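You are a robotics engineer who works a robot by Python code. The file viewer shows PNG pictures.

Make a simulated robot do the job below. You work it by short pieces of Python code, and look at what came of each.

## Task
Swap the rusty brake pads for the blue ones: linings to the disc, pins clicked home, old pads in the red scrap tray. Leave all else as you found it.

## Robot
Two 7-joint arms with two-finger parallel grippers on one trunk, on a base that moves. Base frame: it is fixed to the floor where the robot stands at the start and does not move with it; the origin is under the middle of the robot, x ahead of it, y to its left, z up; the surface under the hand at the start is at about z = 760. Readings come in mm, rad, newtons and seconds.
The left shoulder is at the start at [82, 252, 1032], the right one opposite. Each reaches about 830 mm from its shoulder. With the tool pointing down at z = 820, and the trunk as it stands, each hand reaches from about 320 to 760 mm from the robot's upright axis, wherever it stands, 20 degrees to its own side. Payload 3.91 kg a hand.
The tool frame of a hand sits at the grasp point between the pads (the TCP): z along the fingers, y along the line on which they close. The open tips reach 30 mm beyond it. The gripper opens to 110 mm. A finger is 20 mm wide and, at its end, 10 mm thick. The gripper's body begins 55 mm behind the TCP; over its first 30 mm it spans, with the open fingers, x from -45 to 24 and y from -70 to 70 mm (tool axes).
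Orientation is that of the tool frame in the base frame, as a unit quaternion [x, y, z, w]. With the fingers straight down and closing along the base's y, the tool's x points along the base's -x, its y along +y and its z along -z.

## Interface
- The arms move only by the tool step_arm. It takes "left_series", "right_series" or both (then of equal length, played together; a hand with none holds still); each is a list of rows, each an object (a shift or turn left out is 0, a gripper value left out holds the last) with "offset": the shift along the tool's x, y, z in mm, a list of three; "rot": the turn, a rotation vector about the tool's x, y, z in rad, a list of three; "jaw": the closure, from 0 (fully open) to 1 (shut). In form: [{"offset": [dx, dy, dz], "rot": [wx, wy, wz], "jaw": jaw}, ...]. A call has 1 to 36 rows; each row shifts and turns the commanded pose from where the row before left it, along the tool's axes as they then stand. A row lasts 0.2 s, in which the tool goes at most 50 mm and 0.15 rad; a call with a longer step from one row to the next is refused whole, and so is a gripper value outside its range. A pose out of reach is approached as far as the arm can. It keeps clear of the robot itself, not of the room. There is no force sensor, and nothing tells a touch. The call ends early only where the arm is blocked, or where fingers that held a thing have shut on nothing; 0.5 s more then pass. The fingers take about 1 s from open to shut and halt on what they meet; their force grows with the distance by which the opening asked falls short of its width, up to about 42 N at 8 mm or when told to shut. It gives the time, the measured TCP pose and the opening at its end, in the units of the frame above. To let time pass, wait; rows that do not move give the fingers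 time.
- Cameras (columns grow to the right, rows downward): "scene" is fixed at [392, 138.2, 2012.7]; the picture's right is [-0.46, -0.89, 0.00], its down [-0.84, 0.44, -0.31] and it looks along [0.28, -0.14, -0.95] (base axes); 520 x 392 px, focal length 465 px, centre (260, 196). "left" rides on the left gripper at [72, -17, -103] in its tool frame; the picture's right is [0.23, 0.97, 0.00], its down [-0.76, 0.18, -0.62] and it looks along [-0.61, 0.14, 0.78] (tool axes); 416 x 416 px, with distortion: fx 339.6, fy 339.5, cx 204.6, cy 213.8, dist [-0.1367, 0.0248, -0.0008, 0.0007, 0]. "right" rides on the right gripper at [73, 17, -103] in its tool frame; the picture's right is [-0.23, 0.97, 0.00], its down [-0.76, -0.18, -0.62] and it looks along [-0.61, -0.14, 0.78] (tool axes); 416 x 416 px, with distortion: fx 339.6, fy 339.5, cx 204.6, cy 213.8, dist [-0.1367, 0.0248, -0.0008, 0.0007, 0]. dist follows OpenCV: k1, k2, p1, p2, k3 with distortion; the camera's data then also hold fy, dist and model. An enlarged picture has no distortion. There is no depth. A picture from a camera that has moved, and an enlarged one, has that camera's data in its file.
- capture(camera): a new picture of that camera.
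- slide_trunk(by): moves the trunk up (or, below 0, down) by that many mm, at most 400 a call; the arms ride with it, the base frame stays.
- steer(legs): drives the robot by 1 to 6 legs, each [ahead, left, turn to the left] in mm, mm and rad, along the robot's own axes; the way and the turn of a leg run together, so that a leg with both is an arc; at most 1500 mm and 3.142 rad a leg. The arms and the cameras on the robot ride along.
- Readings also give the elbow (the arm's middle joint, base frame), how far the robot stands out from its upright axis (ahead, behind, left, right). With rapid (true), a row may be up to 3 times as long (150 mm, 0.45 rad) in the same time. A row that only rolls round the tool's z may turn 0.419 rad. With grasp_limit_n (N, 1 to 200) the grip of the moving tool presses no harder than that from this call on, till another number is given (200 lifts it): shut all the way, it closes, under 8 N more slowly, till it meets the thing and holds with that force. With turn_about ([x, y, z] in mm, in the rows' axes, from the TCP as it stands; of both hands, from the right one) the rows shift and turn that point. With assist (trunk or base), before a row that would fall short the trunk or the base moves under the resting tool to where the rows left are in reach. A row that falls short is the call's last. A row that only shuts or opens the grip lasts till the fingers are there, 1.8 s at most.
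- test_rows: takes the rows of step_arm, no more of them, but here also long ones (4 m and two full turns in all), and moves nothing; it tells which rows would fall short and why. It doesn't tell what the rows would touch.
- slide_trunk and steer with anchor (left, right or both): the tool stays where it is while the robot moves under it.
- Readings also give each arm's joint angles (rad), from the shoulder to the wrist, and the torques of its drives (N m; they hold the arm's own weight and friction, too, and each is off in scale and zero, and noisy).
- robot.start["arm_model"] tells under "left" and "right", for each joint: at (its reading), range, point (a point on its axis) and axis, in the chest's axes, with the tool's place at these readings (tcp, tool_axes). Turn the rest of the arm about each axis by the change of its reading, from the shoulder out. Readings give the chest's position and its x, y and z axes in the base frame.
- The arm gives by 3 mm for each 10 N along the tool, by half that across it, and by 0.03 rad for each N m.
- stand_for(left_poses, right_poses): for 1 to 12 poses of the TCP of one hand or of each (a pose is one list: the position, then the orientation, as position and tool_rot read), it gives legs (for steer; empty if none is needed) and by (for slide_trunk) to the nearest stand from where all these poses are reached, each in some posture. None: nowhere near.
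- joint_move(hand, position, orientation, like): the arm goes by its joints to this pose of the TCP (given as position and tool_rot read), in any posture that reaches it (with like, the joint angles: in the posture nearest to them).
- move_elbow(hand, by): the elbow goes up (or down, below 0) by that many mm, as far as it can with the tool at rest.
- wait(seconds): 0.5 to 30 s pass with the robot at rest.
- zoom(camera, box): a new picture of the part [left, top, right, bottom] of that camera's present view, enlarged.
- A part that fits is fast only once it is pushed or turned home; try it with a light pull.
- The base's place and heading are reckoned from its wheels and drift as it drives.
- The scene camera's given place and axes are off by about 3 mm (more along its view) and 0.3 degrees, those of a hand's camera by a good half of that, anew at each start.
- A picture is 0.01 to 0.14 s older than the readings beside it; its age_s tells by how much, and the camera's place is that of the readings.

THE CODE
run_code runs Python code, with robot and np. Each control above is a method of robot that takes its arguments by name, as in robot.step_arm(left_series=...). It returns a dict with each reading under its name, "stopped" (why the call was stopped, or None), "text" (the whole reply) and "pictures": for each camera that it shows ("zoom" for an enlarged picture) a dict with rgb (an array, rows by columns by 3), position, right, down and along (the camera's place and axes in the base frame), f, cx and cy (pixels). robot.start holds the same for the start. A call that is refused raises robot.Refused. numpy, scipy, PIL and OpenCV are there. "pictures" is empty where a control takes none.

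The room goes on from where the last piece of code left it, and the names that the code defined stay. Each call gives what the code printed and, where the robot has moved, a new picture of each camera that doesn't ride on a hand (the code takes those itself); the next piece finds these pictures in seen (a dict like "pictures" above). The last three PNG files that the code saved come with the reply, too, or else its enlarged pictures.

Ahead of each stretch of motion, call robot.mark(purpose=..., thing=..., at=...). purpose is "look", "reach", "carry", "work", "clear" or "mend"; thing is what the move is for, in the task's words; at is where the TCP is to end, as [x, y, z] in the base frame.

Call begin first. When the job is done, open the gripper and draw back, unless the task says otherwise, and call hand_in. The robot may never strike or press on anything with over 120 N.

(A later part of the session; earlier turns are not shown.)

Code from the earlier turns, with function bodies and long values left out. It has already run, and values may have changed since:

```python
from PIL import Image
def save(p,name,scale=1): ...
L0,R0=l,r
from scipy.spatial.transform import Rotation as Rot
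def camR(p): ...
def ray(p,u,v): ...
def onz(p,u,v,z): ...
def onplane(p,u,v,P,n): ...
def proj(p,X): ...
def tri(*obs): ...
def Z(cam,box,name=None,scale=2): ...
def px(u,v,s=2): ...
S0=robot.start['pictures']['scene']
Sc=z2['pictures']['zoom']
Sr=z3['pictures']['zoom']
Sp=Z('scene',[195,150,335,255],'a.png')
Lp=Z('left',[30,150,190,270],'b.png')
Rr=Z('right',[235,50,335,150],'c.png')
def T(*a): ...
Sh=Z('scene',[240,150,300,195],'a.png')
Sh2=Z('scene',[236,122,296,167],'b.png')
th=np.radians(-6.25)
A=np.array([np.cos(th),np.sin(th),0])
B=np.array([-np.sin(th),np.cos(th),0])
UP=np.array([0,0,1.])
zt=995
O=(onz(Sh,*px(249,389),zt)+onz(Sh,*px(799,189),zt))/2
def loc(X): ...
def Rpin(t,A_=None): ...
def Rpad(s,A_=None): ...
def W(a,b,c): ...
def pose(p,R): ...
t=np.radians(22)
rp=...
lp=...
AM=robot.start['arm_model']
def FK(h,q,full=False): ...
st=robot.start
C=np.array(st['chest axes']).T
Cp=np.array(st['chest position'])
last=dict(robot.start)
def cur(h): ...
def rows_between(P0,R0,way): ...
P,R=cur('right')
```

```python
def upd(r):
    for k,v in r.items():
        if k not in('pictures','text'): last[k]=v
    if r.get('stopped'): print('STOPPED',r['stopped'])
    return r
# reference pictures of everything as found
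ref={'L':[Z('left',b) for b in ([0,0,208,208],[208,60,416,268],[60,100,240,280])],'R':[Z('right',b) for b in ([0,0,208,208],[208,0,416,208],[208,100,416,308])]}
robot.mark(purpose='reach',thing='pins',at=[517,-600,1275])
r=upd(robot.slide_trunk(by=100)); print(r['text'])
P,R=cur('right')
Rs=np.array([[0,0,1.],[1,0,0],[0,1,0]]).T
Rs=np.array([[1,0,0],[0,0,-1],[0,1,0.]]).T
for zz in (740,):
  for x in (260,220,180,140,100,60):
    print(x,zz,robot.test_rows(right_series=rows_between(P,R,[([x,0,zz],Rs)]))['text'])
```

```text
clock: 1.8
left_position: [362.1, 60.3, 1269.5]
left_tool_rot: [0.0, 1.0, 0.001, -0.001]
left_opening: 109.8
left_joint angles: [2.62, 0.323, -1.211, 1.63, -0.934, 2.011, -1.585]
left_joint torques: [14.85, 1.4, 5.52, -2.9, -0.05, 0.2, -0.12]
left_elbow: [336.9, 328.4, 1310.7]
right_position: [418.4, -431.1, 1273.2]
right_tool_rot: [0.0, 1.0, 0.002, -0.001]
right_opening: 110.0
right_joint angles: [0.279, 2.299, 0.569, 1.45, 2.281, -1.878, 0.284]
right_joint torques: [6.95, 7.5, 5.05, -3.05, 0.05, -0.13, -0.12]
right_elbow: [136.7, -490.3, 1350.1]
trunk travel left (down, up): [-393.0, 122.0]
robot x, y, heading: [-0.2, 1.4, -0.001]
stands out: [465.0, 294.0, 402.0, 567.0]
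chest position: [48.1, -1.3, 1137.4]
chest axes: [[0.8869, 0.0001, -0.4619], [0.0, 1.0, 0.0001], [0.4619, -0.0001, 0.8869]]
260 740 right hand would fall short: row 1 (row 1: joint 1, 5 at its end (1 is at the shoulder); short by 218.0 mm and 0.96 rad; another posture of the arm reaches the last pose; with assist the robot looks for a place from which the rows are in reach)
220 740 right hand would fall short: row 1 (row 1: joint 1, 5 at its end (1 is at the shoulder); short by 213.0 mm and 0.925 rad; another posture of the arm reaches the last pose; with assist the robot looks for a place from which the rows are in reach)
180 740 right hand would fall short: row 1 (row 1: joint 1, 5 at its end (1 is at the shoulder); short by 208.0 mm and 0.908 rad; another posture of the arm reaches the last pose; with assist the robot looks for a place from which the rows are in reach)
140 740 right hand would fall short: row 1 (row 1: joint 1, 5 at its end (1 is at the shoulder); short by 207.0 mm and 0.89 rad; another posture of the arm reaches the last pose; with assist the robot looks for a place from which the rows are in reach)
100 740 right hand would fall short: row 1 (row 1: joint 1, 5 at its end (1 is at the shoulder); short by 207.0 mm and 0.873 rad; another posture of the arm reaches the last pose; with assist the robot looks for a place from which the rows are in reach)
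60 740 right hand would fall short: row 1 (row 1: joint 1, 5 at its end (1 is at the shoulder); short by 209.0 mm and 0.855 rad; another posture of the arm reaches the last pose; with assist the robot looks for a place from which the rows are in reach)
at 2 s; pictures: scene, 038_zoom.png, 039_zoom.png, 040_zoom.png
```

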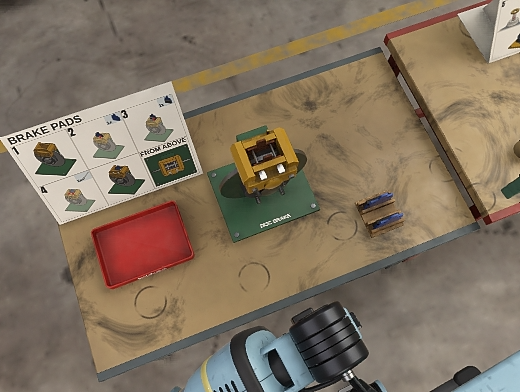

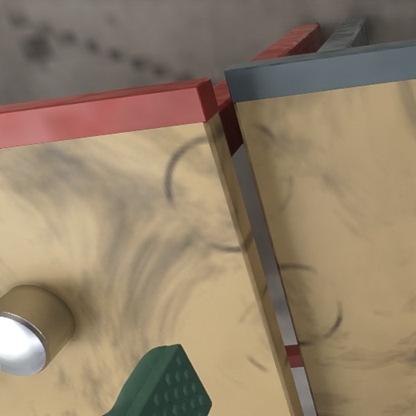

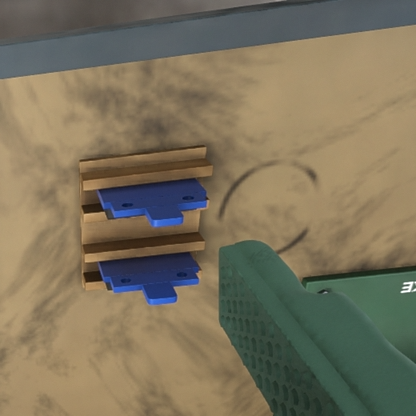

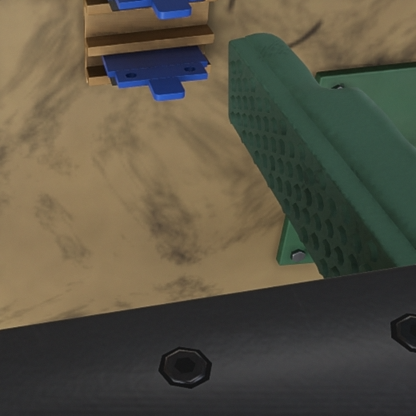

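```python
print('left foot',onz(L0,300,72,30),onz(L0,370,150,30)); print('right foot',onz(R0,178,3,30),onz(R0,165,14,30), onz(S0,415,259,30))
from scipy.optimize import least_squares
LIM={h:np.array(AM[h]['range']) for h in AM}
def chest_at(bx,by,hd):
    Rz=Rot.from_euler('z',hd).as_matrix()
    return Rz@CH_P+np.array([bx,by,0]),Rz@CH_R
CH_P=np.array([48.1,0,1137.4]);CH_R=np.array(last['chest axes']).T
def ik_all(h,Pw,Rw,ch,n=72):
    cp,cR=ch; P=cR.T@(np.array(Pw)-cp); R=cR.T@Rw
    sg=1 if h=='left' else -1
    S=np.array([20,252*sg,0.]); Wp=P-190*R[:,2]; d=Wp-S; D=np.linalg.norm(d)
    l1=np.hypot(30,332.8);l2=np.hypot(30,307.2)
    c=(D*D-l1*l1-l2*l2)/(2*l1*l2)
    if abs(c)>1: return []
    q4=np.arccos(c)+np.arctan2(30,332.8)+np.arctan2(30,307.2)
    R4=Rot.from_rotvec([0,-q4,0]).as_matrix()
    e0=np.array([30,0,-332.8]); w0=e0+R4@np.array([-30,0,-307.2])
    u=d/D; Ra=Rot.align_vectors([u],[w0/np.linalg.norm(w0)])[0]
    out=[]
    R0=np.diag([-1,1,-1.])
    for ps in np.linspace(-np.pi,np.pi,n,endpoint=False):
        Rs=Rot.from_rotvec(u*ps)*Ra
        a,b,c3=Rs.as_euler('YXZ')
        Rwr=Rot.from_matrix(R4.T@Rs.as_matrix().T@R@R0.T); e,f,g=Rwr.as_euler('ZYZ')
        el=cp+cR@(S+Rs.apply(e0))
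        for (a_,b_,c_) in ((a,b,c3),(a+np.pi,np.pi-b,c3+np.pi)):
            for (e_,f_,g_) in ((e,f,g),(e+np.pi,-f,g+np.pi)):
                q=np.array([-a_,sg*b_,sg*c_,q4,sg*e_,-f_,sg*g_]); q=(q+np.pi)%(2*np.pi)-np.pi
                m=min((q-LIM[h][:,0]).min(),(LIM[h][:,1]-q).min())
                out.append((m,q,el,D))
    out.sort(key=lambda x:-x[0]); return out
import warnings; warnings.filterwarnings('ignore')
ch=chest_at(225,-75,-.262)
def pr(p): return np.array(p[:3]),Rot.from_quat(p[3:]).as_matrix()
for h,ps in (('left',lp),('right',rp)):
    for p in ps:
        s=ik_all(h,*pr(p),ch)
        if s:
            Pk,Rk=FK(h,s[0][1]); print(h,np.array(p[:3]),round(s[0][0],2),s[0][1],s[0][2],round(s[0][3]),np.linalg.norm(ch[1]@Pk+ch[0]-p[:3]).round(1))
        else: print(h,p[:3],None)
res=[]
lp2=[lp[i] for i in (0,1,2,3,4,6,7)]
for bx in (200,240,280):
  for by in (-50,-100,-150,-200):
    for hd in (-.11,-.26,-.4):
        ch=chest_at(bx,by,hd); ms=[];Ds=[]
        for h,ps in (('left',lp2),('right',rp)):
            for p in ps:
                s=ik_all(h,*pr(p),ch,24); ms.append(s[0][0] if s else -9); Ds.append(s[0][3] if s else 999)
        res.append((min(ms),bx,by,hd,max(Ds),np.array(ms)))
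res.sort(key=lambda x:-x[0])
for x in res[:12]: print(x)
```

```text
left foot [539.26 455.05  30.  ] [761.52 868.33  30.  ]
right foot [ 439.82 -525.24   30.  ] [ 462.2  -576.06   30.  ] [ 406.36 -621.35   30.  ]
left [ 800.75  -78.3  1120.  ] 0.37 [ 2.59  0.43 -1.88  1.37  2.06 -1.61 -0.54] [ 647.63  188.37 1283.06] 534 0.1
left [ 800.75  -78.3  1120.  ] 0.37 [ 2.59  0.43 -1.88  1.37  2.06 -1.61  2.6 ] [ 647.63  188.37 1283.06] 534 0.2
left [ 759.    -73.73 1030.  ] 0.52 [ 2.44  0.54 -1.82  1.68  1.89 -1.49 -0.33] [ 663.21  219.35 1234.64] 472 0.1
left [ 523. -326.  855.] 0.16 [ 1.79 -0.24 -1.59  1.48  1.31 -1.6   0.3 ] [ 619.86  -32.91 1044.87] 513 0.1
left [ 584. -333.  855.] 0.18 [ 1.83 -0.22 -1.58  1.32  1.35 -1.55  0.13] [ 626.99  -27.57 1057.22] 543 0.1
left [ 584. -333.  855.] 0.18 [ 1.83 -0.22 -1.58  1.32 -1.79  1.55  0.13] [ 626.99  -27.57 1057.22] 543 0.2
left [ 584. -333. 1000.] 0.18 [ 2.23 -0.22 -1.57  1.34  1.75 -1.57  0.14] [ 630.25  -27.86 1184.25] 540 0.1
left [775. 295. 860.] 0.7 [-0.35  1.87  0.42  1.77  1.7  -1.12 -1.07] [ 530.55  429.89 1181.58] 452 0.1
right [ 713.68  -46.63 1005.  ] 0.23 [ 2.18 -0.17 -1.54  1.46  1.32 -1.56  1.49] [ 554.62 -334.48 1171.67] 517 0.1
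right [ 708.89  -90.37 1005.  ] 0.36 [ 2.2  -0.04 -1.56  1.6   1.33 -1.54  1.5 ] [ 551.14 -378.71 1176.25] 489 0.1
right [ 604.33  -34.66 1005.  ] 0.23 [ 2.26 -0.17 -1.55  1.82  1.39 -1.61  1.84] [ 550.66 -334.76 1195.24] 441 0.1
right [ 599.54  -78.39 1005.  ] 0.36 [ 2.27 -0.04 -1.56  1.96  1.4  -1.59  1.85] [ 546.61 -378.14 1201.01] 408 0.0
right [ 520. -100.  780.] 0.37 [ 1.76 -0.03 -1.97  2.09  0.79 -1.58  2.09] [ 537.07 -380.62 1022.43] 374 0.1
(np.float64(0.1700810041395307), 280, -50, -0.4, np.float64(517.2806359724391), array([0.3 , 0.3 , 0.44, 0.17, 0.23, 0.23, 0.42, 0.19, 0.32, 0.18, 0.31, 0.31]))
(np.float64(0.16032768729140884), 200, -150, -0.11, np.float64(565.8373039558393), array([0.35, 0.35, 0.5 , 0.23, 0.24, 0.24, 0.66, 0.17, 0.31, 0.16, 0.29, 0.29]))
(np.float64(0.15677444630484288), 240, -100, -0.26, np.float64(519.1357718523975), array([0.31, 0.31, 0.42, 0.21, 0.25, 0.25, 0.71, 0.17, 0.3 , 0.16, 0.28, 0.3 ]))
(np.float64(0.15084254345875486), 240, -50, -0.4, np.float64(529.9017864457878), array([0.3 , 0.3 , 0.44, 0.23, 0.27, 0.27, 0.56, 0.15, 0.28, 0.18, 0.31, 0.36]))
(np.float64(0.1456455248563278), 240, -150, -0.11, np.float64(530.2473155190413), array([0.39, 0.39, 0.47, 0.2 , 0.23, 0.22, 0.67, 0.19, 0.33, 0.15, 0.27, 0.26]))
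(np.float64(0.13927123750447384), 280, -100, -0.26, np.float64(498.9780116922322), array([0.28, 0.28, 0.41, 0.16, 0.21, 0.21, 0.57, 0.19, 0.32, 0.14, 0.26, 0.26]))
(np.float64(0.1259079497616163), 200, -100, -0.26, np.float64(550.842915355791), array([0.35, 0.35, 0.42, 0.25, 0.27, 0.27, 0.66, 0.13, 0.27, 0.16, 0.29, 0.32]))
(np.float64(0.1162727841526548), 280, -150, -0.11, np.float64(495.3306237816869), array([0.34, 0.34, 0.44, 0.16, 0.2 , 0.19, 0.69, 0.2 , 0.33, 0.12, 0.23, 0.21]))
(np.float64(0.09623333497909808), 200, -50, -0.4, np.float64(553.079349698671), array([0.3 , 0.3 , 0.45, 0.27, 0.3 , 0.3 , 0.71, 0.1 , 0.23, 0.17, 0.3 , 0.37]))
(np.float64(0.09442781321765376), 200, -50, -0.26, np.float64(576.1321731533479), array([0.34, 0.34, 0.53, 0.1 , 0.09, 0.1 , 0.65, 0.28, 0.41, 0.31, 0.44, 0.42]))
(np.float64(0.06871549859334941), 200, -100, -0.11, np.float64(582.944971180866), array([0.39, 0.39, 0.49, 0.08, 0.07, 0.07, 0.6 , 0.32, 0.45, 0.31, 0.44, 0.41]))
(np.float64(0.06430582437089122), 240, -50, -0.26, np.float64(559.5381389706507), array([0.37, 0.37, 0.51, 0.06, 0.08, 0.09, 0.65, 0.32, 0.44, 0.31, 0.44, 0.33]))
at 2 s; pictures: none, as the robot has not moved
```

```python
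thd=-0.26
V=np.array([[np.sin(thd),-(1-np.cos(thd))],[1-np.cos(thd),np.sin(thd)]])/thd
al=np.linalg.solve(V,[215,-85]);print(al)
robot.mark(purpose='reach',thing='pins',at=[508,-609,1273])
r=upd(robot.steer(legs=[[float(al[0]),float(al[1]),thd]])); print(r['text'])
def cap(h):
    r=robot.capture(camera=h); p=r['pictures'][h]; return p
L1=cap('left');R1=cap('right')
Image.fromarray(np.hstack([L1['rgb'],R1['rgb']])).resize((1664,832),Image.LANCZOS).save('c.png')
```

```text
[224.84 -56.57]
clock: 4.1
left_position: [581.6, -116.2, 1270.9]
left_tool_rot: [0.128, 0.992, 0.0, 0.0]
left_opening: 109.8
left_joint angles: [2.62, 0.323, -1.211, 1.63, -0.934, 2.011, -1.583]
left_joint torques: [14.15, 1.91, 5.1, -2.72, -0.17, 0.05, -0.07]
left_elbow: [621.2, 151.5, 1309.0]
right_position: [511.2, -606.4, 1275.2]
right_tool_rot: [0.129, 0.992, 0.001, 0.0]
right_opening: 110.0
right_joint angles: [0.279, 2.3, 0.571, 1.45, 2.281, -1.88, 0.284]
right_joint torques: [5.94, 7.23, 4.56, -2.98, 0.02, 0.03, -0.08]
right_elbow: [225.8, -590.3, 1351.5]
trunk travel left (down, up): [-393.0, 122.0]
robot x, y, heading: [219.3, -82.9, -0.257]
stands out: [464.0, 294.0, 402.0, 566.0]
chest position: [264.4, -96.5, 1138.2]
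chest axes: [[0.858, -0.2259, -0.4613], [0.2545, 0.9671, -0.0002], [0.4461, -0.1173, 0.8873]]
at 4 s; pictures: scene, c.png
```

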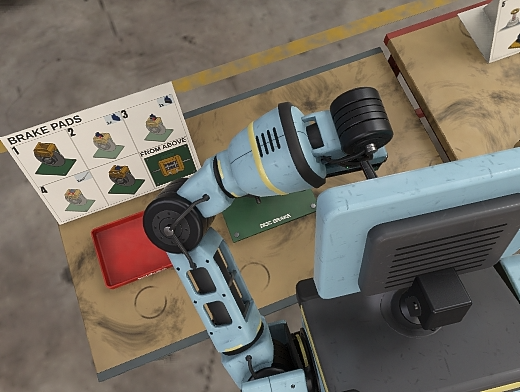

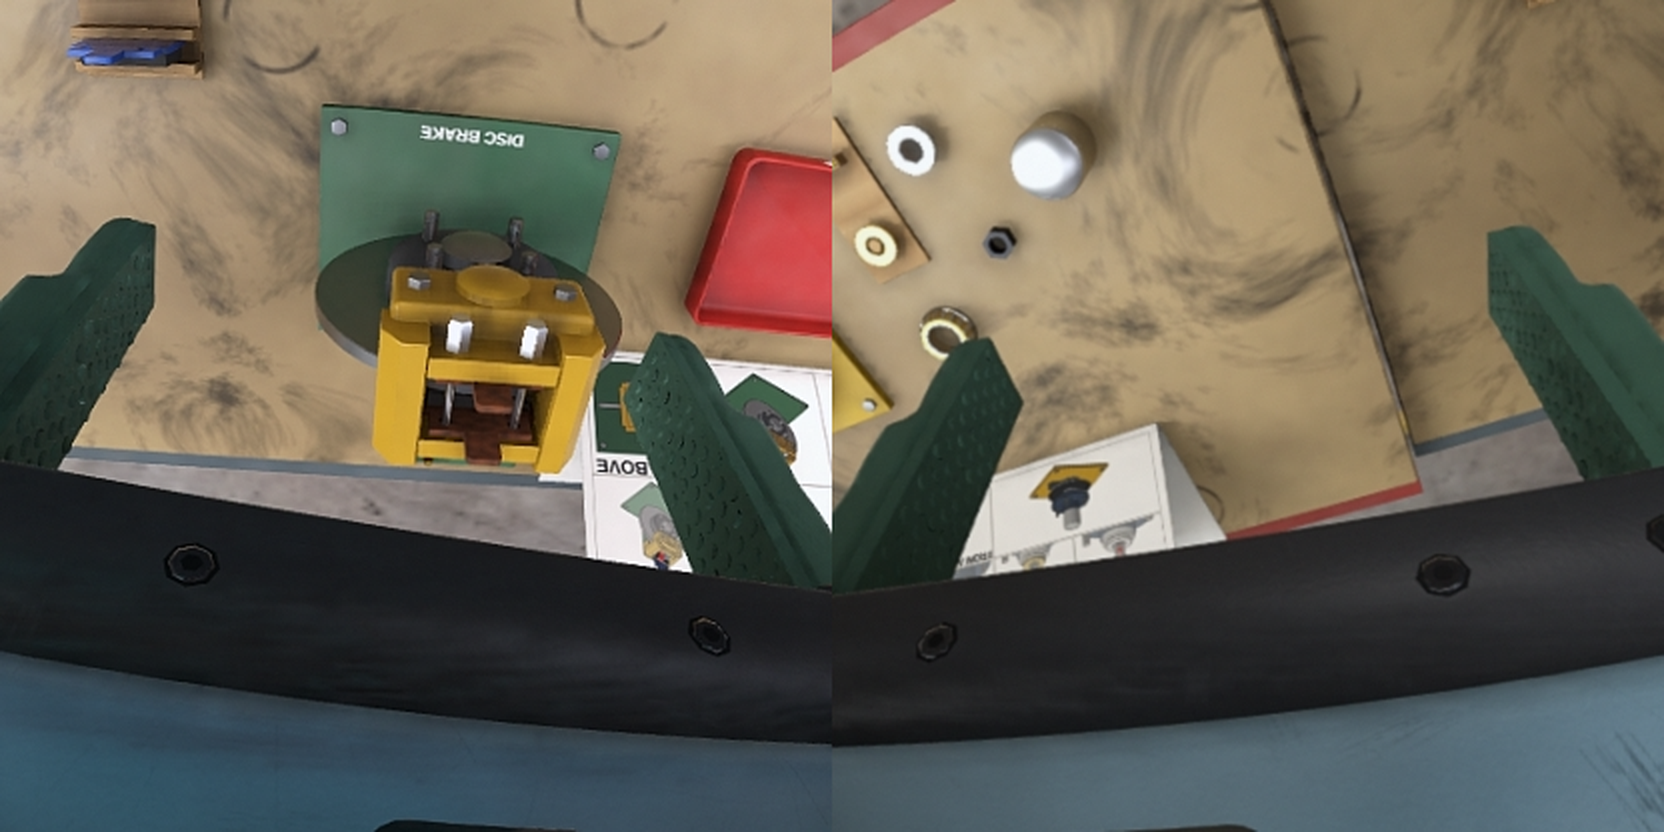

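```python
def ZZ(h,box,name=None,scale=2):
    p=Z(h,box,name,scale)
    p['hand']=h
    if h!='scene': p['tool']=cur(h); p['open']=last[h+'_opening']
    return p
r=robot.capture(camera='left');print(r.keys())
L1c=ZZ('left',[182,122,306,246],'a.png',3)
L1p=ZZ('left',[150,30,320,200],'b.png',3)
L1r=ZZ('left',[20,0,120,100],'c.png',3)
for p,h in ((L1,'left'),(R1,'right')):
    P,R=cur(h); print(R.T@(p['position']-P),'\n',np.round(R.T@camR(p),4).tolist())
for p,h in ((L0,'left'),(R0,'right')):
    P=np.array(st[h+'_position']);R=Rot.from_quat(st[h+'_tool_rot']).as_matrix(); print(R.T@(p['position']-P),'\n',np.round(R.T@camR(p),4).tolist())
print(L1c['position'],L1['position'],L1p['position'])
```

```text
dict_keys(['stopped', 'text', 'taken', 'pictures'])
[  72.84  -16.74 -101.6 ] 
 [[0.2279, -0.7625, -0.6055], [0.9737, 0.1779, 0.1424], [-0.0008, -0.622, 0.783]]
[  71.8    17.74 -104.95] 
 [[-0.225, -0.7615, -0.6078], [0.9744, -0.1755, -0.1408], [0.0005, -0.6239, 0.7815]]
[  73.5  -18.3 -102.9] 
 [[0.2277, -0.7607, -0.6078], [0.9737, 0.1782, 0.1417], [0.0006, -0.6241, 0.7813]]
[  71.5    18.91 -104.76] 
 [[-0.2275, -0.7611, -0.6074], [0.9738, -0.1761, -0.144], [0.0026, -0.6242, 0.7812]]
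[ 506.9 -113.9 1372.5] [ 506.9 -113.9 1372.5] [ 506.9 -113.9 1372.5]
at 4 s; pictures: a.png, b.png, c.png
```

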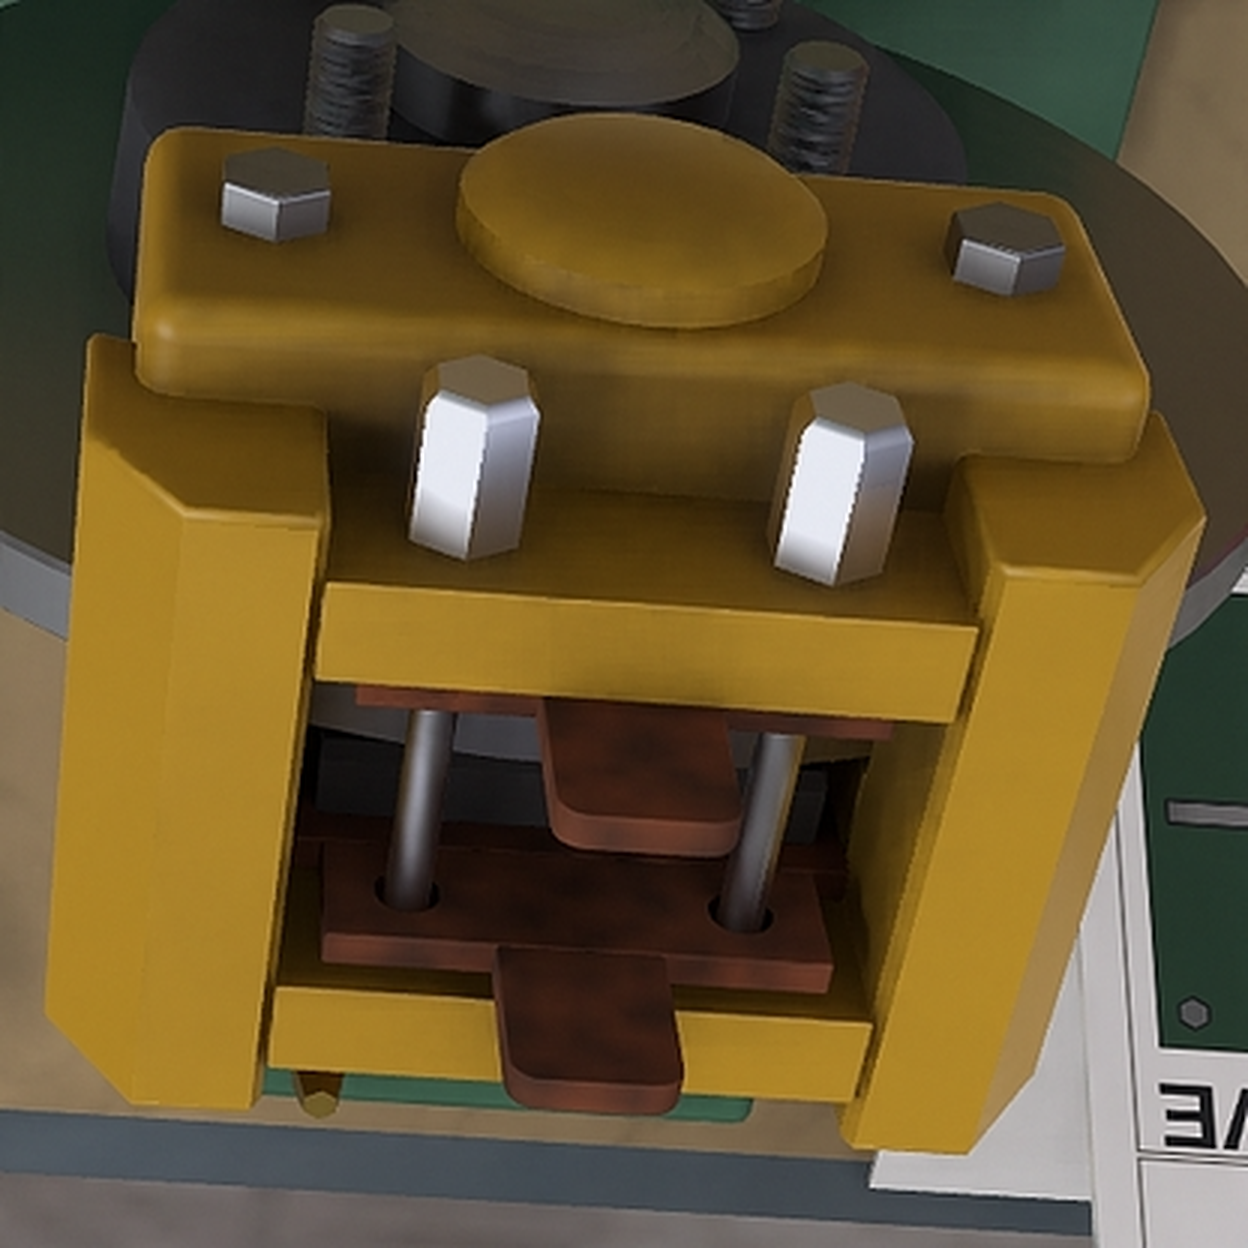

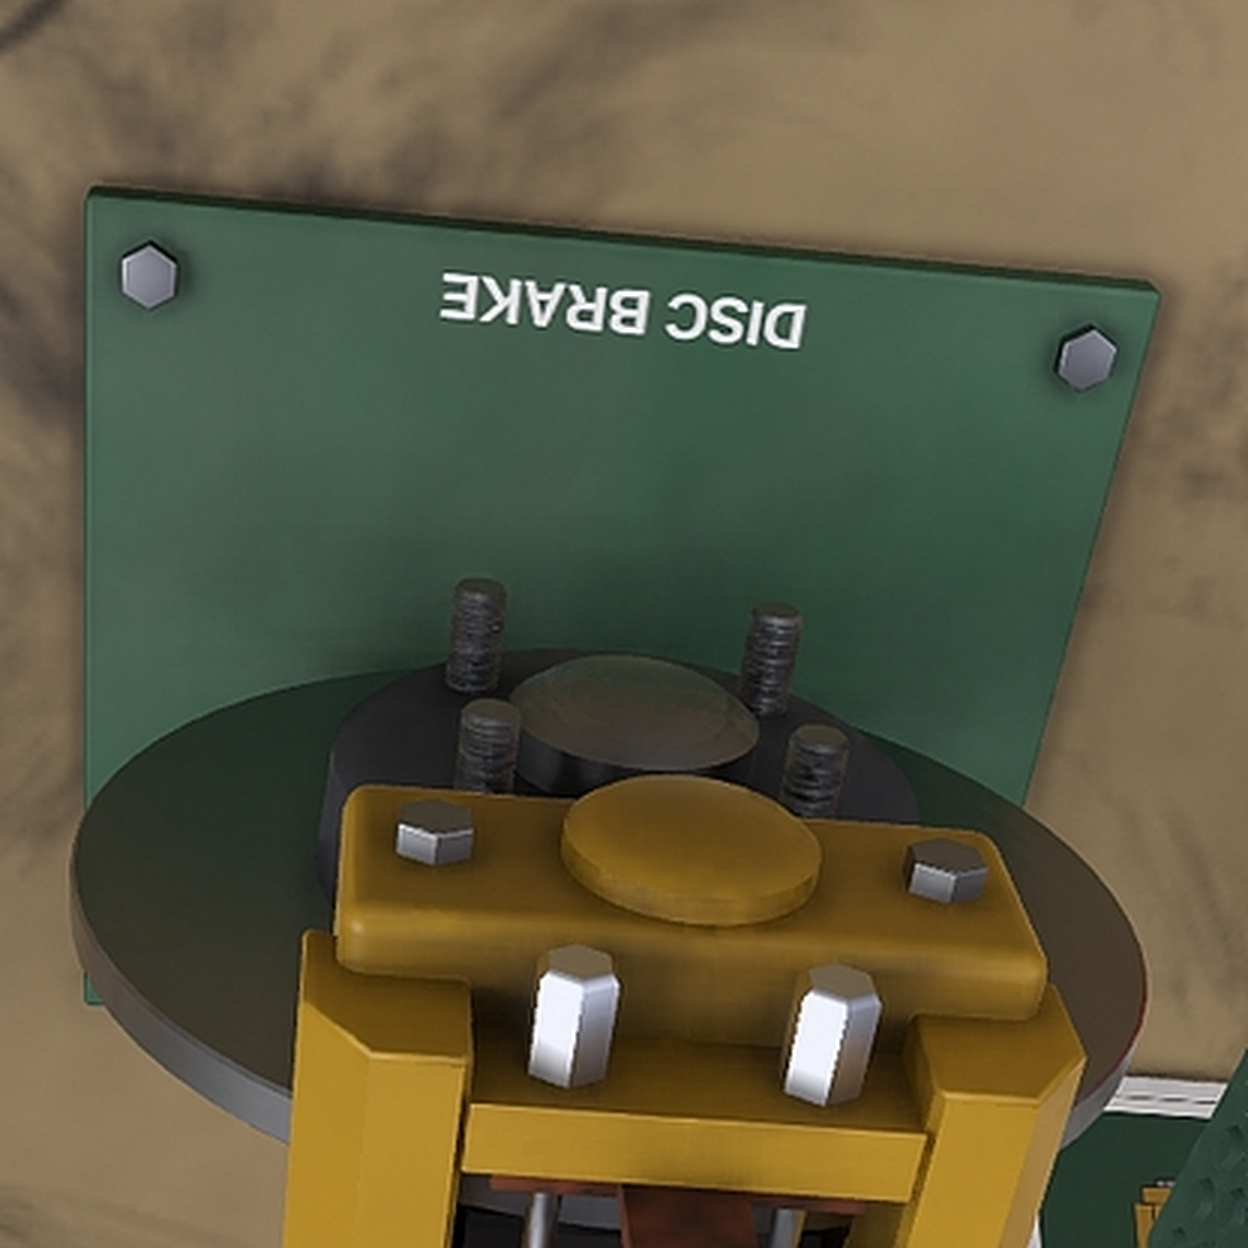

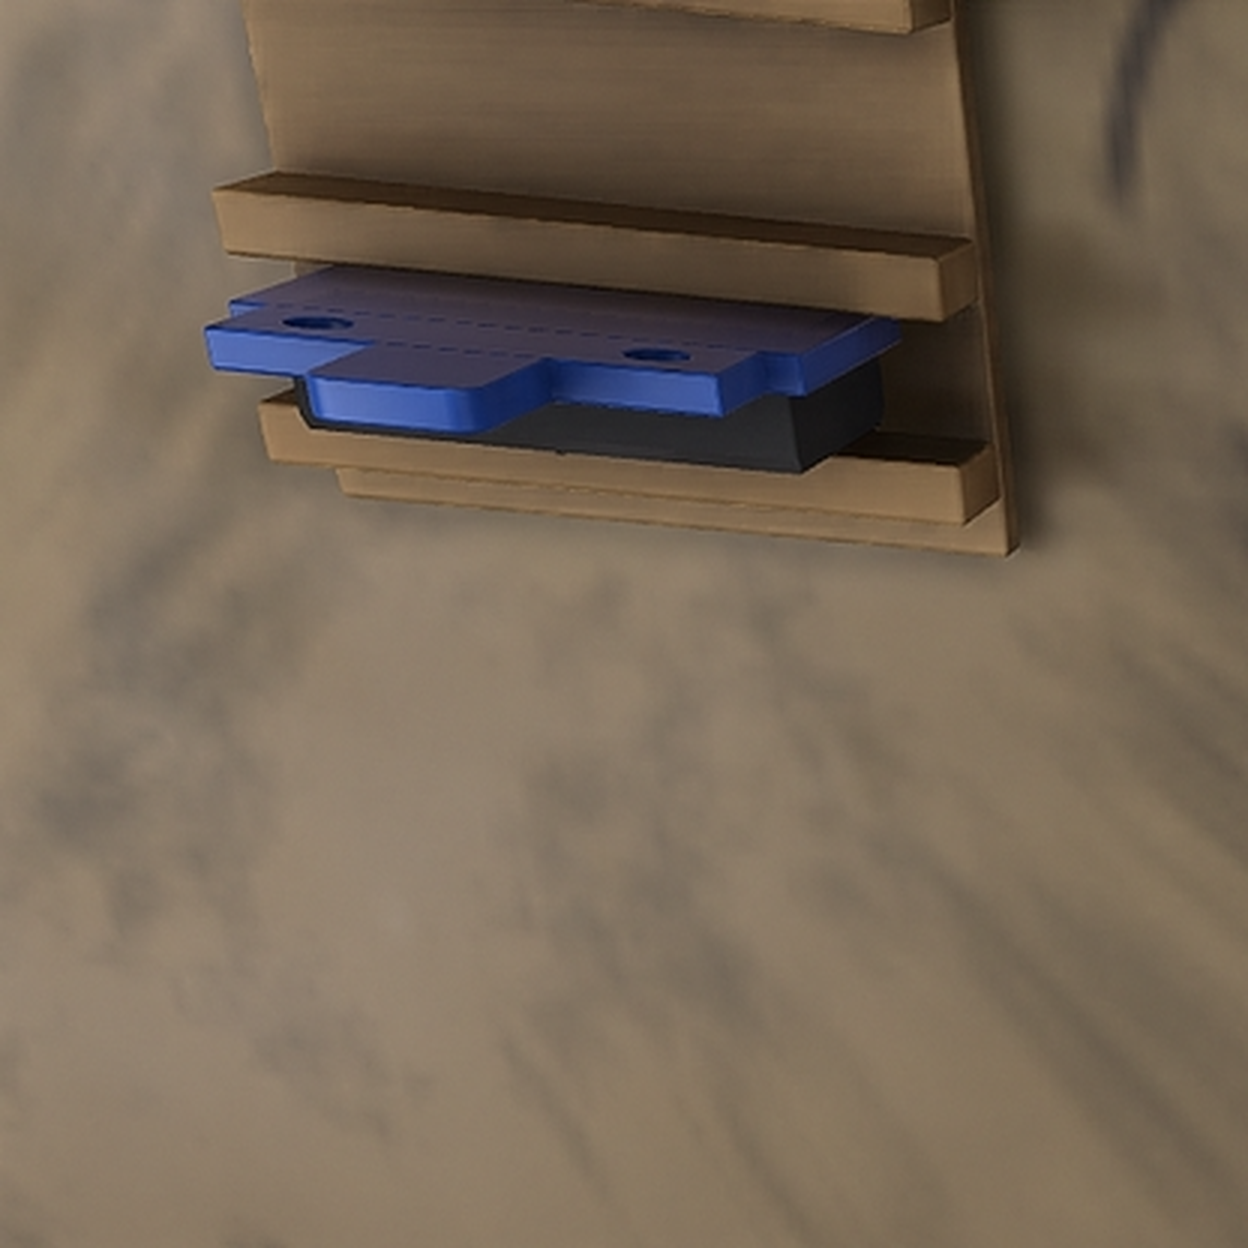

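```python
OBS=[]  # (picture, name, u, v, sigma)
def add(p,s,**kw):
    for n,uv in kw.items(): OBS.append((p,n,*px(uv[0],uv[1],s)))
for p in (Sh,Sh2,Sp,Sr,Sc): p['hand']='scene'
Lp['hand']='left';Lp['pre']=True;Rr['hand']='right';Rr['pre']=True
add(Sh,2,fwFL=(249,389),fwFR=(799,189),fwBL=(213,295),fwBR=(762,98),rLb=(372,362),rLf=(424,488),rRb=(681,250),rRf=(735,376))
add(Sh2,2,bwFL=(152,467),bwFR=(694,273),bwBL=(118,379),bwBR=(658,187))
add(Sp,2,boltFL=(310,631),boltFR=(877,416),studL=(477,396),studR=(654,331))
add(Lp,2,boltFL=(670,413),studL=(379,585),studR=(175,537))
add(Sr,2,nhL=(565,478),nhR=(733,414),fhL=(454,253),fhR=(620,189),fsL=(421,259),fsR=(669,163),nsL=(535,486),nsR=(783,389))
add(Rr,2,nhL=(607,341),nhR=(346,371),fhL=(579,672),fhR=(338,697),fsL=(653,685),fsR=(286,725),nsL=(688,353),nsR=(290,398))
add(L1c,3,fwFL=(977,628),fwFR=(326,583),fwBL=(955,723),fwBR=(315,680),bwFL=(871,1023),bwFR=(277,987),bwBL=(853,1101),bwBR=(269,1066),rLb=(835,585),rLf=(864,436),rRb=(467,559),rRf=(487,408))
add(L1p,3,boltFL=(1087,358),boltFR=(149,276),studL=(776,612),studR=(480,587))
add(L1r,3,fhL=(657,356),fhR=(318,323),fsL=(718,375),fsR=(205,329))
def vkey(p): return (p['hand'],)+tuple(np.round(p['position'],1))
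CAL={'scene':np.zeros(6),'left':np.zeros(6),'right':np.zeros(6),'pre':np.zeros(3)};VN={};PT={}
def corr(p,cal=None,vn=None):
    cal=cal or CAL; vn=VN if vn is None else vn
    if '_R' not in p: p['_R']=camR(p)
    R=p['_R'];c=cal[p['hand']]+vn.get(vkey(p),0)
    P=p['position']+R@c[:3]; R=R@Rot.from_rotvec(c[3:]*1e-3).as_matrix()
    if p.get('pre'):
        d=cal['pre'];Rz=Rot.from_euler('z',d[2]*1e-3).as_matrix();c0=np.array([200,-80,0.])
        P=Rz@(P-c0)+c0+[d[0],d[1],0];R=Rz@R
    q={k:p[k] for k in('f','cx','cy','fy','dist','rgb') if k in p}
    q.update(position=P,right=R[:,0],down=R[:,1],along=R[:,2],R=R);return q
def BA(sv=(0.5,1.0),verbose=True,extra=None):
    names=sorted({o[1] for o in OBS}); names=[n for n in names if len({vkey(o[0]) for o in OBS if o[1]==n})>1]
    obs=[o for o in OBS if o[1] in names]
    views=sorted({vkey(o[0]) for o in obs if o[0]['hand']!='scene'})
    X0=np.array([tri(*[(o[0],o[2],o[3]) for o in obs if o[1]==n])[0] for n in names])
    pics={id(o[0]):o[0] for o in obs}
    grp={k:(np.array([names.index(o[1]) for o in obs if id(o[0])==k]),np.array([o[2:4] for o in obs if id(o[0])==k])) for k in pics}
    nv=len(views)
    def un(x):
        cal={'scene':x[:6],'left':x[6:12],'right':x[12:18],'pre':x[18:21]}
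        vn={v:x[21+6*i:27+6*i] for i,v in enumerate(views)}
        return cal,vn,X0+x[21+6*nv:].reshape(-1,3)
    sig=np.r_[[5,5,6,6,6,8],[1.8]*3+[3]*3,[1.8]*3+[3]*3,[5,5,10],([sv[0]]*3+[sv[1]]*3)*nv]
    def f(x,det=False):
        cal,vn,X=un(x);r=[]
        for k,p in pics.items():
            q=corr(p,cal,vn);i,uv=grp[k];c=(X[i]-q['position'])@q['R']
            e=np.c_[q['cx']+q['f']*c[:,0]/c[:,2],q['cy']+q['f']*c[:,1]/c[:,2]]-uv
            if det: print(vkey(p)[0],p['position'],'rms',np.sqrt((e**2).mean()).round(2),[(names[j],ee.round(1).tolist()) for j,ee in zip(i,e) if np.abs(ee).max()>1])
            r.append(e.ravel()/0.5)
        D=dict(zip(names,X))
        zs=np.array([D[n][2] for n in D if n[:2] in('fw','bw')]); r.append((zs-zs.mean())/0.1)
        zs=np.array([D[n][2] for n in D if n[:4]=='bolt']); r.append((zs-zs.mean())/0.1)
        zs=np.array([D[n][2] for n in D if n[:2] in('nh','fh')]); r.append((zs-zs.mean())/0.2)
        if extra: r.append(extra(cal,D))
        r.append(x[:len(sig)]/sig);return np.concatenate(r)
    s=least_squares(f,np.zeros(len(sig)+X0.size),loss='soft_l1',f_scale=2.5)
    cal,vn,X=un(s.x);CAL.update(cal);VN.clear();VN.update(vn);PT.update(zip(names,X))
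    sd=np.sqrt(np.diag(np.linalg.pinv(s.jac.T@s.jac)))
    global O,A,B
    O=(PT['fwFL']+PT['fwFR'])/2
    b=sum(PT[k+'L']-PT[k+'R'] for k in('fwF','fwB','bwF','bwB','boltF'));b[2]=0;B=b/np.linalg.norm(b);A=np.cross(B,UP)
    if verbose:
        f(s.x,True);print('cost',s.cost,CAL);print('sd',sd[:21]);print(list(VN.values()))
        print('O',O,'sd',sd[len(sig):].reshape(-1,3)[names.index('fwFL')],'yaw',np.degrees(np.arctan2(A[1],A[0])))
        print({n:loc(PT[n]).round(1).tolist() for n in names})
BA()
ch=(np.array([265.2,-95.8,1137.8]),np.array(last['chest axes']).T)
CAMT={'left':(np.array([73.0,-17.4,-102.5]),np.array([[0.2278,-0.7616,-0.6067],[0.9737,0.178,0.142],[0,-0.623,0.782]])),
      'right':(np.array([72.2,17.8,-104.0]),np.array([[-0.2265,-0.7613,-0.6076],[0.974,-0.176,-0.1424],[0.001,-0.624,0.7813]]))}
def FKw(h,q):
    P,R,pts,_=FK(h,q,True);return ch[1]@P+ch[0],ch[1]@R,pts@ch[1].T+ch[0]
def near_ik(h,P,R,q0,mm=0.15,n=120):
    s=[x for x in ik_all(h,P,R,ch,n) if x[0]>mm]
    s.sort(key=lambda x:np.linalg.norm(x[1]-q0));return s
qL=np.array(last['left_joint angles']);qR=np.array(last['right_joint angles'])
qpad=near_ik('left',W(18,0,80),Rpad(-1),qL,0.3)[0][1];print(qpad)
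Tg=W(-10,0,-11)
def obs_res(q):
    P,R,pts=FKw('left',q);c=P+R@CAMT['left'][0];Rc=R@CAMT['left'][1]
    v=Rc.T@(Tg-c);u,vv=204.6+339*v[0]/v[2],213.8+339*v[1]/v[2]
    d=c-Tg;D=np.linalg.norm(d);az=np.degrees(np.arctan2(d@B,-d@A));el=np.degrees(np.arcsin(d[2]/D))
    hb=lambda x,a,b:max(a-x,0)+max(x-b,0)
    r=[hb(u,120,290)/5,hb(vv,60,200)/5,hb(D,220,330)/5,hb(az,42,58),hb(el,5,30),hb(loc(P)[1],170,999)/5,hb(loc(pts[5])[1],190,999)/5,hb(P[2],900,2000)/5,hb(q[5],.3,2)*30]
    r+=[hb(q[i],LIM['left'][i,0]+.3,LIM['left'][i,1]-.3)*30 for i in range(7)]
    return np.r_[r,(q-qL)*.5,(q-qpad)*.7],(P,R,pts,u,vv,D,az,el)
rng=np.random.default_rng(0);sol=[]
for k in range(12):
    s=least_squares(lambda q:obs_res(q)[0],qpad+rng.normal(0,.6,7),max_nfev=80);sol.append((s.cost,s.x))
sol.sort(key=lambda x:x[0])
for c,q in sol[:4]:
    i=obs_res(q)[1];print(round(c,2),q,'tcp',i[0],'z',i[1][:,2],'x',i[1][:,0],'elbow',i[2][3],'wrist',i[2][5],np.array(i[3:]))
```

```text
scene [ 392.   138.2 2012.7] rms 0.61 [('fwFL', [0.4, -1.2]), ('rLf', [-0.1, 1.4]), ('rRf', [-0.2, 1.2])]
scene [ 392.   138.2 2012.7] rms 0.25 []
scene [ 392.   138.2 2012.7] rms 0.24 []
left [ 287.7   44.2 1272.4] rms 0.32 []
scene [ 392.   138.2 2012.7] rms 0.34 []
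right [ 346.3 -412.9 1279.5] rms 0.18 []
left [ 506.9 -113.9 1372.5] rms 0.74 [('fwFL', [1.4, -1.0]), ('rLf', [-0.7, 1.9]), ('rRf', [-0.8, 1.4])]
left [ 506.9 -113.9 1372.5] rms 0.13 []
left [ 506.9 -113.9 1372.5] rms 0.33 []
cost 43.701483462441125 {'scene': array([ 2.99,  0.91, -1.77,  2.3 ,  4.39, -2.09]), 'left': array([-0.29,  0.97,  0.65, -0.74,  1.39,  1.01]), 'right': array([ 0.22, -0.93, -0.47,  0.68,  1.06, -0.08]), 'pre': array([-2.64,  0.99,  4.37])}
sd [2.9  2.47 4.19 2.33 2.67 2.68 1.57 1.59 1.54 2.19 2.3  2.39 1.66 1.66 1.61 2.76 2.86 2.69 1.97 2.37 3.8 ]
[array([-0.03, -0.02,  0.08,  0.12, -0.15, -0.21]), array([ 0.01,  0.09, -0.03, -0.21,  0.31,  0.32]), array([ 0.02, -0.07, -0.04,  0.08,  0.12, -0.01])]
O [ 722.19  -69.07 1045.25] sd [2.14 2.06 2.85] yaw -6.226256171203288
{'boltFL': [-55.0, 113.6, -267.1], 'boltFR': [-55.1, -113.6, -267.1], 'bwBL': [74.3, 37.9, 0.0], 'bwBR': [74.4, -38.6, 0.0], 'bwFL': [61.0, 38.1, -0.0], 'bwFR': [61.1, -38.5, -0.0], 'fhL': [-118.9, -257.0, -214.2], 'fhR': [-119.1, -300.9, -214.1], 'fsL': [-119.0, -246.1, -205.5], 'fsR': [-118.8, -311.8, -205.6], 'fwBL': [13.7, 38.2, 0.0], 'fwBR': [13.5, -38.5, 0.0], 'fwFL': [0.0, 38.3, -0.0], 'fwFR': [-0.0, -38.3, 0.0], 'nhL': [-178.9, -257.0, -214.1], 'nhR': [-179.0, -300.8, -214.1], 'nsL': [-179.1, -246.2, -204.1], 'nsR': [-178.8, -311.5, -205.5], 'rLb': [-0.7, 21.6, -5.3], 'rLf': [-18.9, 21.5, -7.5], 'rRb': [-0.4, -21.8, -6.1], 'rRf': [-18.7, -22.0, -8.3], 'studL': [-17.7, 32.9, -183.0], 'studR': [-18.4, -33.4, -181.9]}
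[ 2.55  0.54 -1.7   1.62 -1.14  1.68 -0.35]
1.6 [ 2.6   1.74 -1.77  2.21 -0.78  1.16 -1.94] tcp [ 652.73  133.88 1105.2 ] z [ 0.06 -0.82 -0.57] x [-0.91 -0.28  0.32] elbow [ 413.39  470.28 1109.98] wrist [ 642.16  290.27 1212.62] [119.93  59.97 330.01  58.02  30.05]
1.6 [ 2.5   1.64 -1.74  2.21 -0.83  1.06 -1.99] tcp [ 668.7   107.77 1090.62] z [ 0.06 -0.81 -0.58] x [-0.93 -0.25  0.26] elbow [ 438.    464.78 1125.88] wrist [ 657.56  261.52 1201.73] [119.92  59.97 296.34  58.01  30.05]
1.67 [ 2.37  1.59 -1.51  2.21 -0.92  1.15 -2.18] tcp [ 671.2   107.48 1107.39] z [ 0.09 -0.73 -0.67] x [-0.99 -0.09 -0.04] elbow [ 452.52  460.17 1137.43] wrist [ 653.29  247.03 1235.11] [119.92  73.05 303.6   55.92  30.05]
1.74 [ 2.65  1.55 -1.77  2.18 -0.96  1.17 -2.29] tcp [ 682.19  106.29 1112.74] z [ 0.11 -0.71 -0.7 ] x [-0.99 -0.01 -0.16] elbow [ 464.03  455.81 1144.37] wrist [ 660.47  240.34 1245.65] [119.86  66.34 301.44  57.45  30.05]
at 4 s; pictures: none, as the robot has not moved
```

```python
from scipy.spatial.transform import Slerp
def ortho(M):
    U,S,Vt=np.linalg.svd(M);return U@Vt
CMD={h:cur(h) for h in('left','right')}
def J(mm): return float(np.clip(1-mm/110,0,1))
def plan(h,way,v=40,w=0.13,blend=25,ease=(2,2),start=None):
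    """way: list of (P,R[,jaw]); rounded corners, eased ends"""
    P0,R0=start or CMD[h]
    Ps=[P0]+[np.array(x[0],float) for x in way];Rs=[R0]+[x[1] for x in way]
    js=[None]+[(x[2] if len(x)>2 else None) for x in way]
    vs=v if isinstance(v,(list,tuple)) else [v]*len(way)
    dur=[max(np.linalg.norm(Ps[i+1]-Ps[i])/vs[i],Rot.from_matrix(Rs[i].T@Rs[i+1]).magnitude()/w,1e-3) for i in range(len(way))]
    ts=np.r_[0,np.cumsum(dur)];Tt=ts[-1];Ps=np.array(Ps);sl=Slerp(ts,Rot.from_matrix(np.array(Rs)))
    n=1
    while True:
        k=np.arange(n);pf=np.minimum(1,np.minimum((k+1)/(ease[0]+1),(n-k)/(ease[1]+1)))
        if pf.sum()>=Tt-1e-6:break
        n+=1
    tt=np.minimum(np.cumsum(pf)*Tt/pf.sum(),Tt);out=[]
    lin=lambda t:np.array([np.interp(t,ts,Ps[:,j]) for j in range(3)])
    jt=[0]+[ts[i] for i in range(len(ts)) if js[i] is not None];jv=[J(last[h+'_opening'])]+[j for j in js if j is not None]
    for t in tt:
        P=lin(t)
        for i in range(1,len(ts)-1):
            d=min(dur[i-1]/2,dur[i]/2,blend/max(vs[i-1],vs[i]))
            if d>0 and abs(t-ts[i])<d:
                s=(t-ts[i]+d)/(2*d);P=(1-s)**2*lin(ts[i]-d)+2*s*(1-s)*Ps[i]+s*s*lin(ts[i]+d)
        out.append((P,sl(t).as_matrix(),np.interp(t,jt,jv) if len(jt)>1 else None))
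    return rows_between(P0,R0,out),out
LOG=[]
def camtool(h,p=None):
    p=p or cap(h);R=camR(p)@ortho(CAMT[h][1]).T;return p['position']-R@CAMT[h][0],R
def report(h):
    P,R=cur(h);p=cap(h);Pc,Rc=camtool(h,p);LOG.append((h,P,R,p['position'],camR(p),CMD[h],np.array(last[h+'_joint angles']),np.array(last[h+'_joint torques'])))
    print(h,'t',last['clock'],'loc',loc(P),'read-cmd',(P-CMD[h][0])@np.array([A,B,UP]).T,'cam-cmd',(Pc-CMD[h][0])@np.array([A,B,UP]).T,'rot mrad',Rot.from_matrix(R@CMD[h][1].T).as_rotvec()*1e3,Rot.from_matrix(Rc@CMD[h][1].T).as_rotvec()*1e3,'open',last[h+'_opening'])
    print('   q',last[h+'_joint angles'],'tau',last[h+'_joint torques'],'elbow',last[h+'_elbow'],'chest',last['chest position'])
    return p
def test(h,way,**kw):
    rows,_=plan(h,way,**kw);print(len(rows),'rows:',robot.test_rows(**{h+'_series':rows[:36]})['text'])
def go(h,way,args={},**kw):
    rows,out=plan(h,way,**kw)
    for i in range(0,len(rows),36):
        r=upd(robot.step_arm(**{h+'_series':rows[i:i+36]},**args))
        if r['stopped']:
            print(r['text']);CMD[h]=cur(h);return report(h)
    CMD[h]=(out[-1][0],out[-1][1]);return report(h)
def obs_res(q):
    P,R,pts=FKw('left',q);c=P+R@CAMT['left'][0];Rc=R@CAMT['left'][1]
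    v=Rc.T@(Tg-c);u,vv=204.6+339*v[0]/v[2],213.8+339*v[1]/v[2]
    d=c-Tg;D=np.linalg.norm(d);az=np.degrees(np.arctan2(d@B,-d@A));el=np.degrees(np.arcsin(d[2]/D))
    hb=lambda x,a,b:max(a-x,0)+max(x-b,0)
    r=[hb(u,130,280)/5,hb(vv,115,180)/5,hb(D,220,320)/5,hb(az,42,55),hb(el,5,25),hb(loc(P)[1],175,999)/5,hb(loc(pts[5])[1],190,999)/5,hb(q[5],.3,2)*30]
    r+=[hb(q[i],LIM['left'][i,0]+.28,LIM['left'][i,1]-.28)*30 for i in range(7)]
    return np.r_[r,(q-qL)*.5,(q-qpad)*.7],(P,R,pts,u,vv,D,az,el)
sol=[]
for k in range(8):
    s=least_squares(lambda q:obs_res(q)[0],np.array([2.5,1.6,-1.7,2.2,-.8,1.1,-2])+rng.normal(0,.4,7),max_nfev=120);sol.append((s.cost,s.x))
sol.sort(key=lambda x:x[0])
for c,q in sol[:4]:
    i=obs_res(q)[1];print(round(c,2),q,'tcp',i[0],'z',i[1][:,2],'x',i[1][:,0],'elbow',i[2][3],'wrist',i[2][5],np.array(i[3:]))
    test('left',[(i[0],ortho(i[1]))])
t=np.radians(20)
for X in (W(-75,-22,50),W(-25,22,10),W(-130,22,10),np.array([540,-130,795])):
    print(X)
    for s in sorted([s for s in ik_all('right',X,Rpin(t),ch,36) if s[0]>0.05 and s[1][5]<0],key=lambda s:s[2][2]): print('  ',round(s[0],2),s[1],s[2])
test('right',[(W(-75,-22,50),Rpin(t))])
```

```text
2.05 [ 2.57  1.68 -1.75  2.24 -0.81  1.13 -2.38] tcp [ 650.29  114.52 1099.15] z [ 0.03 -0.8  -0.6 ] x [-1.    0.01 -0.06] elbow [ 429.08  467.11 1120.69] wrist [ 644.46  266.33 1213.28] [129.83 117.03 320.21  55.15  25.09]
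10 rows: every row is in reach
2.05 [ 2.57  1.68 -1.75  2.24 -0.81  1.13 -2.38] tcp [ 650.29  114.52 1099.14] z [ 0.03 -0.8  -0.6 ] x [-1.    0.01 -0.06] elbow [ 429.08  467.11 1120.69] wrist [ 644.46  266.33 1213.28] [129.83 117.03 320.21  55.15  25.09]
10 rows: every row is in reach
2.05 [ 2.57  1.68 -1.75  2.24 -0.81  1.13 -2.38] tcp [ 650.29  114.52 1099.14] z [ 0.03 -0.8  -0.6 ] x [-1.    0.01 -0.06] elbow [ 429.08  467.11 1120.68] wrist [ 644.46  266.33 1213.27] [129.83 117.03 320.21  55.15  25.09]
10 rows: every row is in reach
2.05 [ 2.57  1.68 -1.75  2.24 -0.81  1.13 -2.38] tcp [ 650.29  114.52 1099.14] z [ 0.03 -0.8  -0.6 ] x [-1.    0.01 -0.06] elbow [ 429.08  467.11 1120.68] wrist [ 644.46  266.33 1213.27] [129.83 117.03 320.21  55.15  25.09]
10 rows: every row is in reach
[ 645.24  -82.8  1095.25]
   0.17 [ 2.22 -0.09 -1.28  1.67  1.41 -1.84  1.57] [ 545.24 -371.19 1191.65]
   0.3 [ 2.34 -0.06 -1.4   1.67  1.52 -1.7   1.58] [ 535.58 -377.63 1227.64]
   0.36 [ 2.46 -0.04 -1.51  1.67  1.64 -1.57  1.58] [ 522.19 -378.67 1263.  ]
   0.36 [ 2.59 -0.04 -1.63  1.67  1.75 -1.44  1.56] [ 505.47 -374.28 1296.63]
   0.26 [ 2.71 -0.06 -1.74  1.67  1.87 -1.31  1.53] [ 485.93 -364.6  1327.53]
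   0.13 [ 2.83 -0.08 -1.86  1.67  1.99 -1.18  1.48] [ 464.16 -349.93 1354.76]
[ 699.72  -44.49 1055.25]
   0.09 [ 1.98 -0.27 -1.17  1.4   1.06 -1.91  1.35] [ 550.6  -311.17 1118.86]
   0.16 [ 2.09 -0.24 -1.28  1.4   1.2  -1.81  1.4 ] [ 551.03 -322.04 1148.86]
   0.19 [ 2.2  -0.21 -1.4   1.4   1.34 -1.7   1.44] [ 548.04 -328.65 1179.94]
   0.2 [ 2.31 -0.2  -1.51  1.4   1.47 -1.58  1.46] [ 541.74 -330.79 1211.15]
   0.2 [ 2.42 -0.2  -1.63  1.4   1.6  -1.47  1.46] [ 532.32 -328.4  1241.54]
   0.19 [ 2.53 -0.21 -1.74  1.4   1.73 -1.35  1.45] [ 520.06 -321.56 1270.2 ]
   0.17 [ 2.63 -0.24 -1.85  1.4   1.87 -1.24  1.42] [ 505.33 -310.46 1296.24]
   0.13 [ 2.74 -0.27 -1.96  1.4   2.01 -1.13  1.38] [ 488.58 -295.46 1318.89]
   0.08 [ 2.84 -0.32 -2.07  1.4   2.18 -1.03  1.31] [ 470.33 -277.   1337.44]
[ 595.34  -33.1  1055.25]
   0.08 [ 2.08 -0.24 -1.27  1.74  1.29 -1.93  1.73] [ 551.15 -321.15 1145.6 ]
   0.19 [ 2.2  -0.21 -1.36  1.74  1.41 -1.8   1.77] [ 547.51 -330.16 1183.63]
   0.22 [ 2.33 -0.19 -1.45  1.74  1.51 -1.66  1.78] [ 538.99 -334.38 1221.7 ]
   0.22 [ 2.46 -0.18 -1.55  1.74  1.62 -1.52  1.78] [ 525.84 -333.69 1258.68]
   0.22 [ 2.59 -0.18 -1.64  1.74  1.73 -1.38  1.77] [ 508.47 -328.1  1293.42]
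   0.21 [ 2.72 -0.2  -1.74  1.74  1.84 -1.25  1.74] [ 487.39 -317.79 1324.88]
   0.11 [ 2.85 -0.22 -1.83  1.74  1.97 -1.12  1.69] [ 463.25 -303.07 1352.09]
[ 540 -130  795]
   0.08 [ 0.44 -0.23 -0.88  2.09 -0.43 -1.93  0.5 ] [ 248.28 -251.7   808.87]
   0.08 [ 0.32 -0.32 -0.81  2.09 -0.56 -1.86  0.35] [ 223.76 -215.1   820.37]
   0.09 [ 1.22  0.13 -1.45  2.09  0.45 -1.92  1.49] [ 436.02 -416.23  885.7 ]
   0.16 [ 1.37  0.14 -1.57  2.09  0.57 -1.85  1.63] [ 465.11 -426.61  919.14]
   0.25 [ 1.52  0.13 -1.69  2.09  0.68 -1.75  1.76] [ 491.07 -430.74  956.31]
   0.36 [ 1.66  0.11 -1.8   2.09  0.77 -1.65  1.88] [ 513.11 -428.48  996.09]
   0.42 [ 1.8   0.07 -1.91  2.09  0.85 -1.54  1.99] [ 530.55 -419.89 1037.26]
   0.41 [ 1.94  0.01 -2.01  2.09  0.92 -1.42  2.09] [ 542.88 -405.25 1078.57]
   0.34 [ 2.07 -0.06 -2.1   2.09  0.98 -1.29  2.18] [ 549.7  -384.99 1118.77]
   0.27 [ 2.19 -0.14 -2.19  2.09  1.03 -1.16  2.27] [ 550.82 -359.73 1156.63]
   0.18 [ 2.31 -0.23 -2.26  2.09  1.06 -1.02  2.36] [ 546.2  -330.25 1191.01]
   0.08 [ 2.42 -0.32 -2.33  2.09  1.09 -0.88  2.45] [ 535.98 -297.42 1220.85]
17 rows: right hand would fall short: row 11, 12, 13, 14, 15, 16, 17 (row 11: joint 2 at its end (1 is at the shoulder); short by 39.0 mm and 0.017 rad; the last pose is in reach with the trunk moved by 50.0 mm; with assist the robot looks for a place from which the rows are in reach)
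at 4 s; pictures: scene
```

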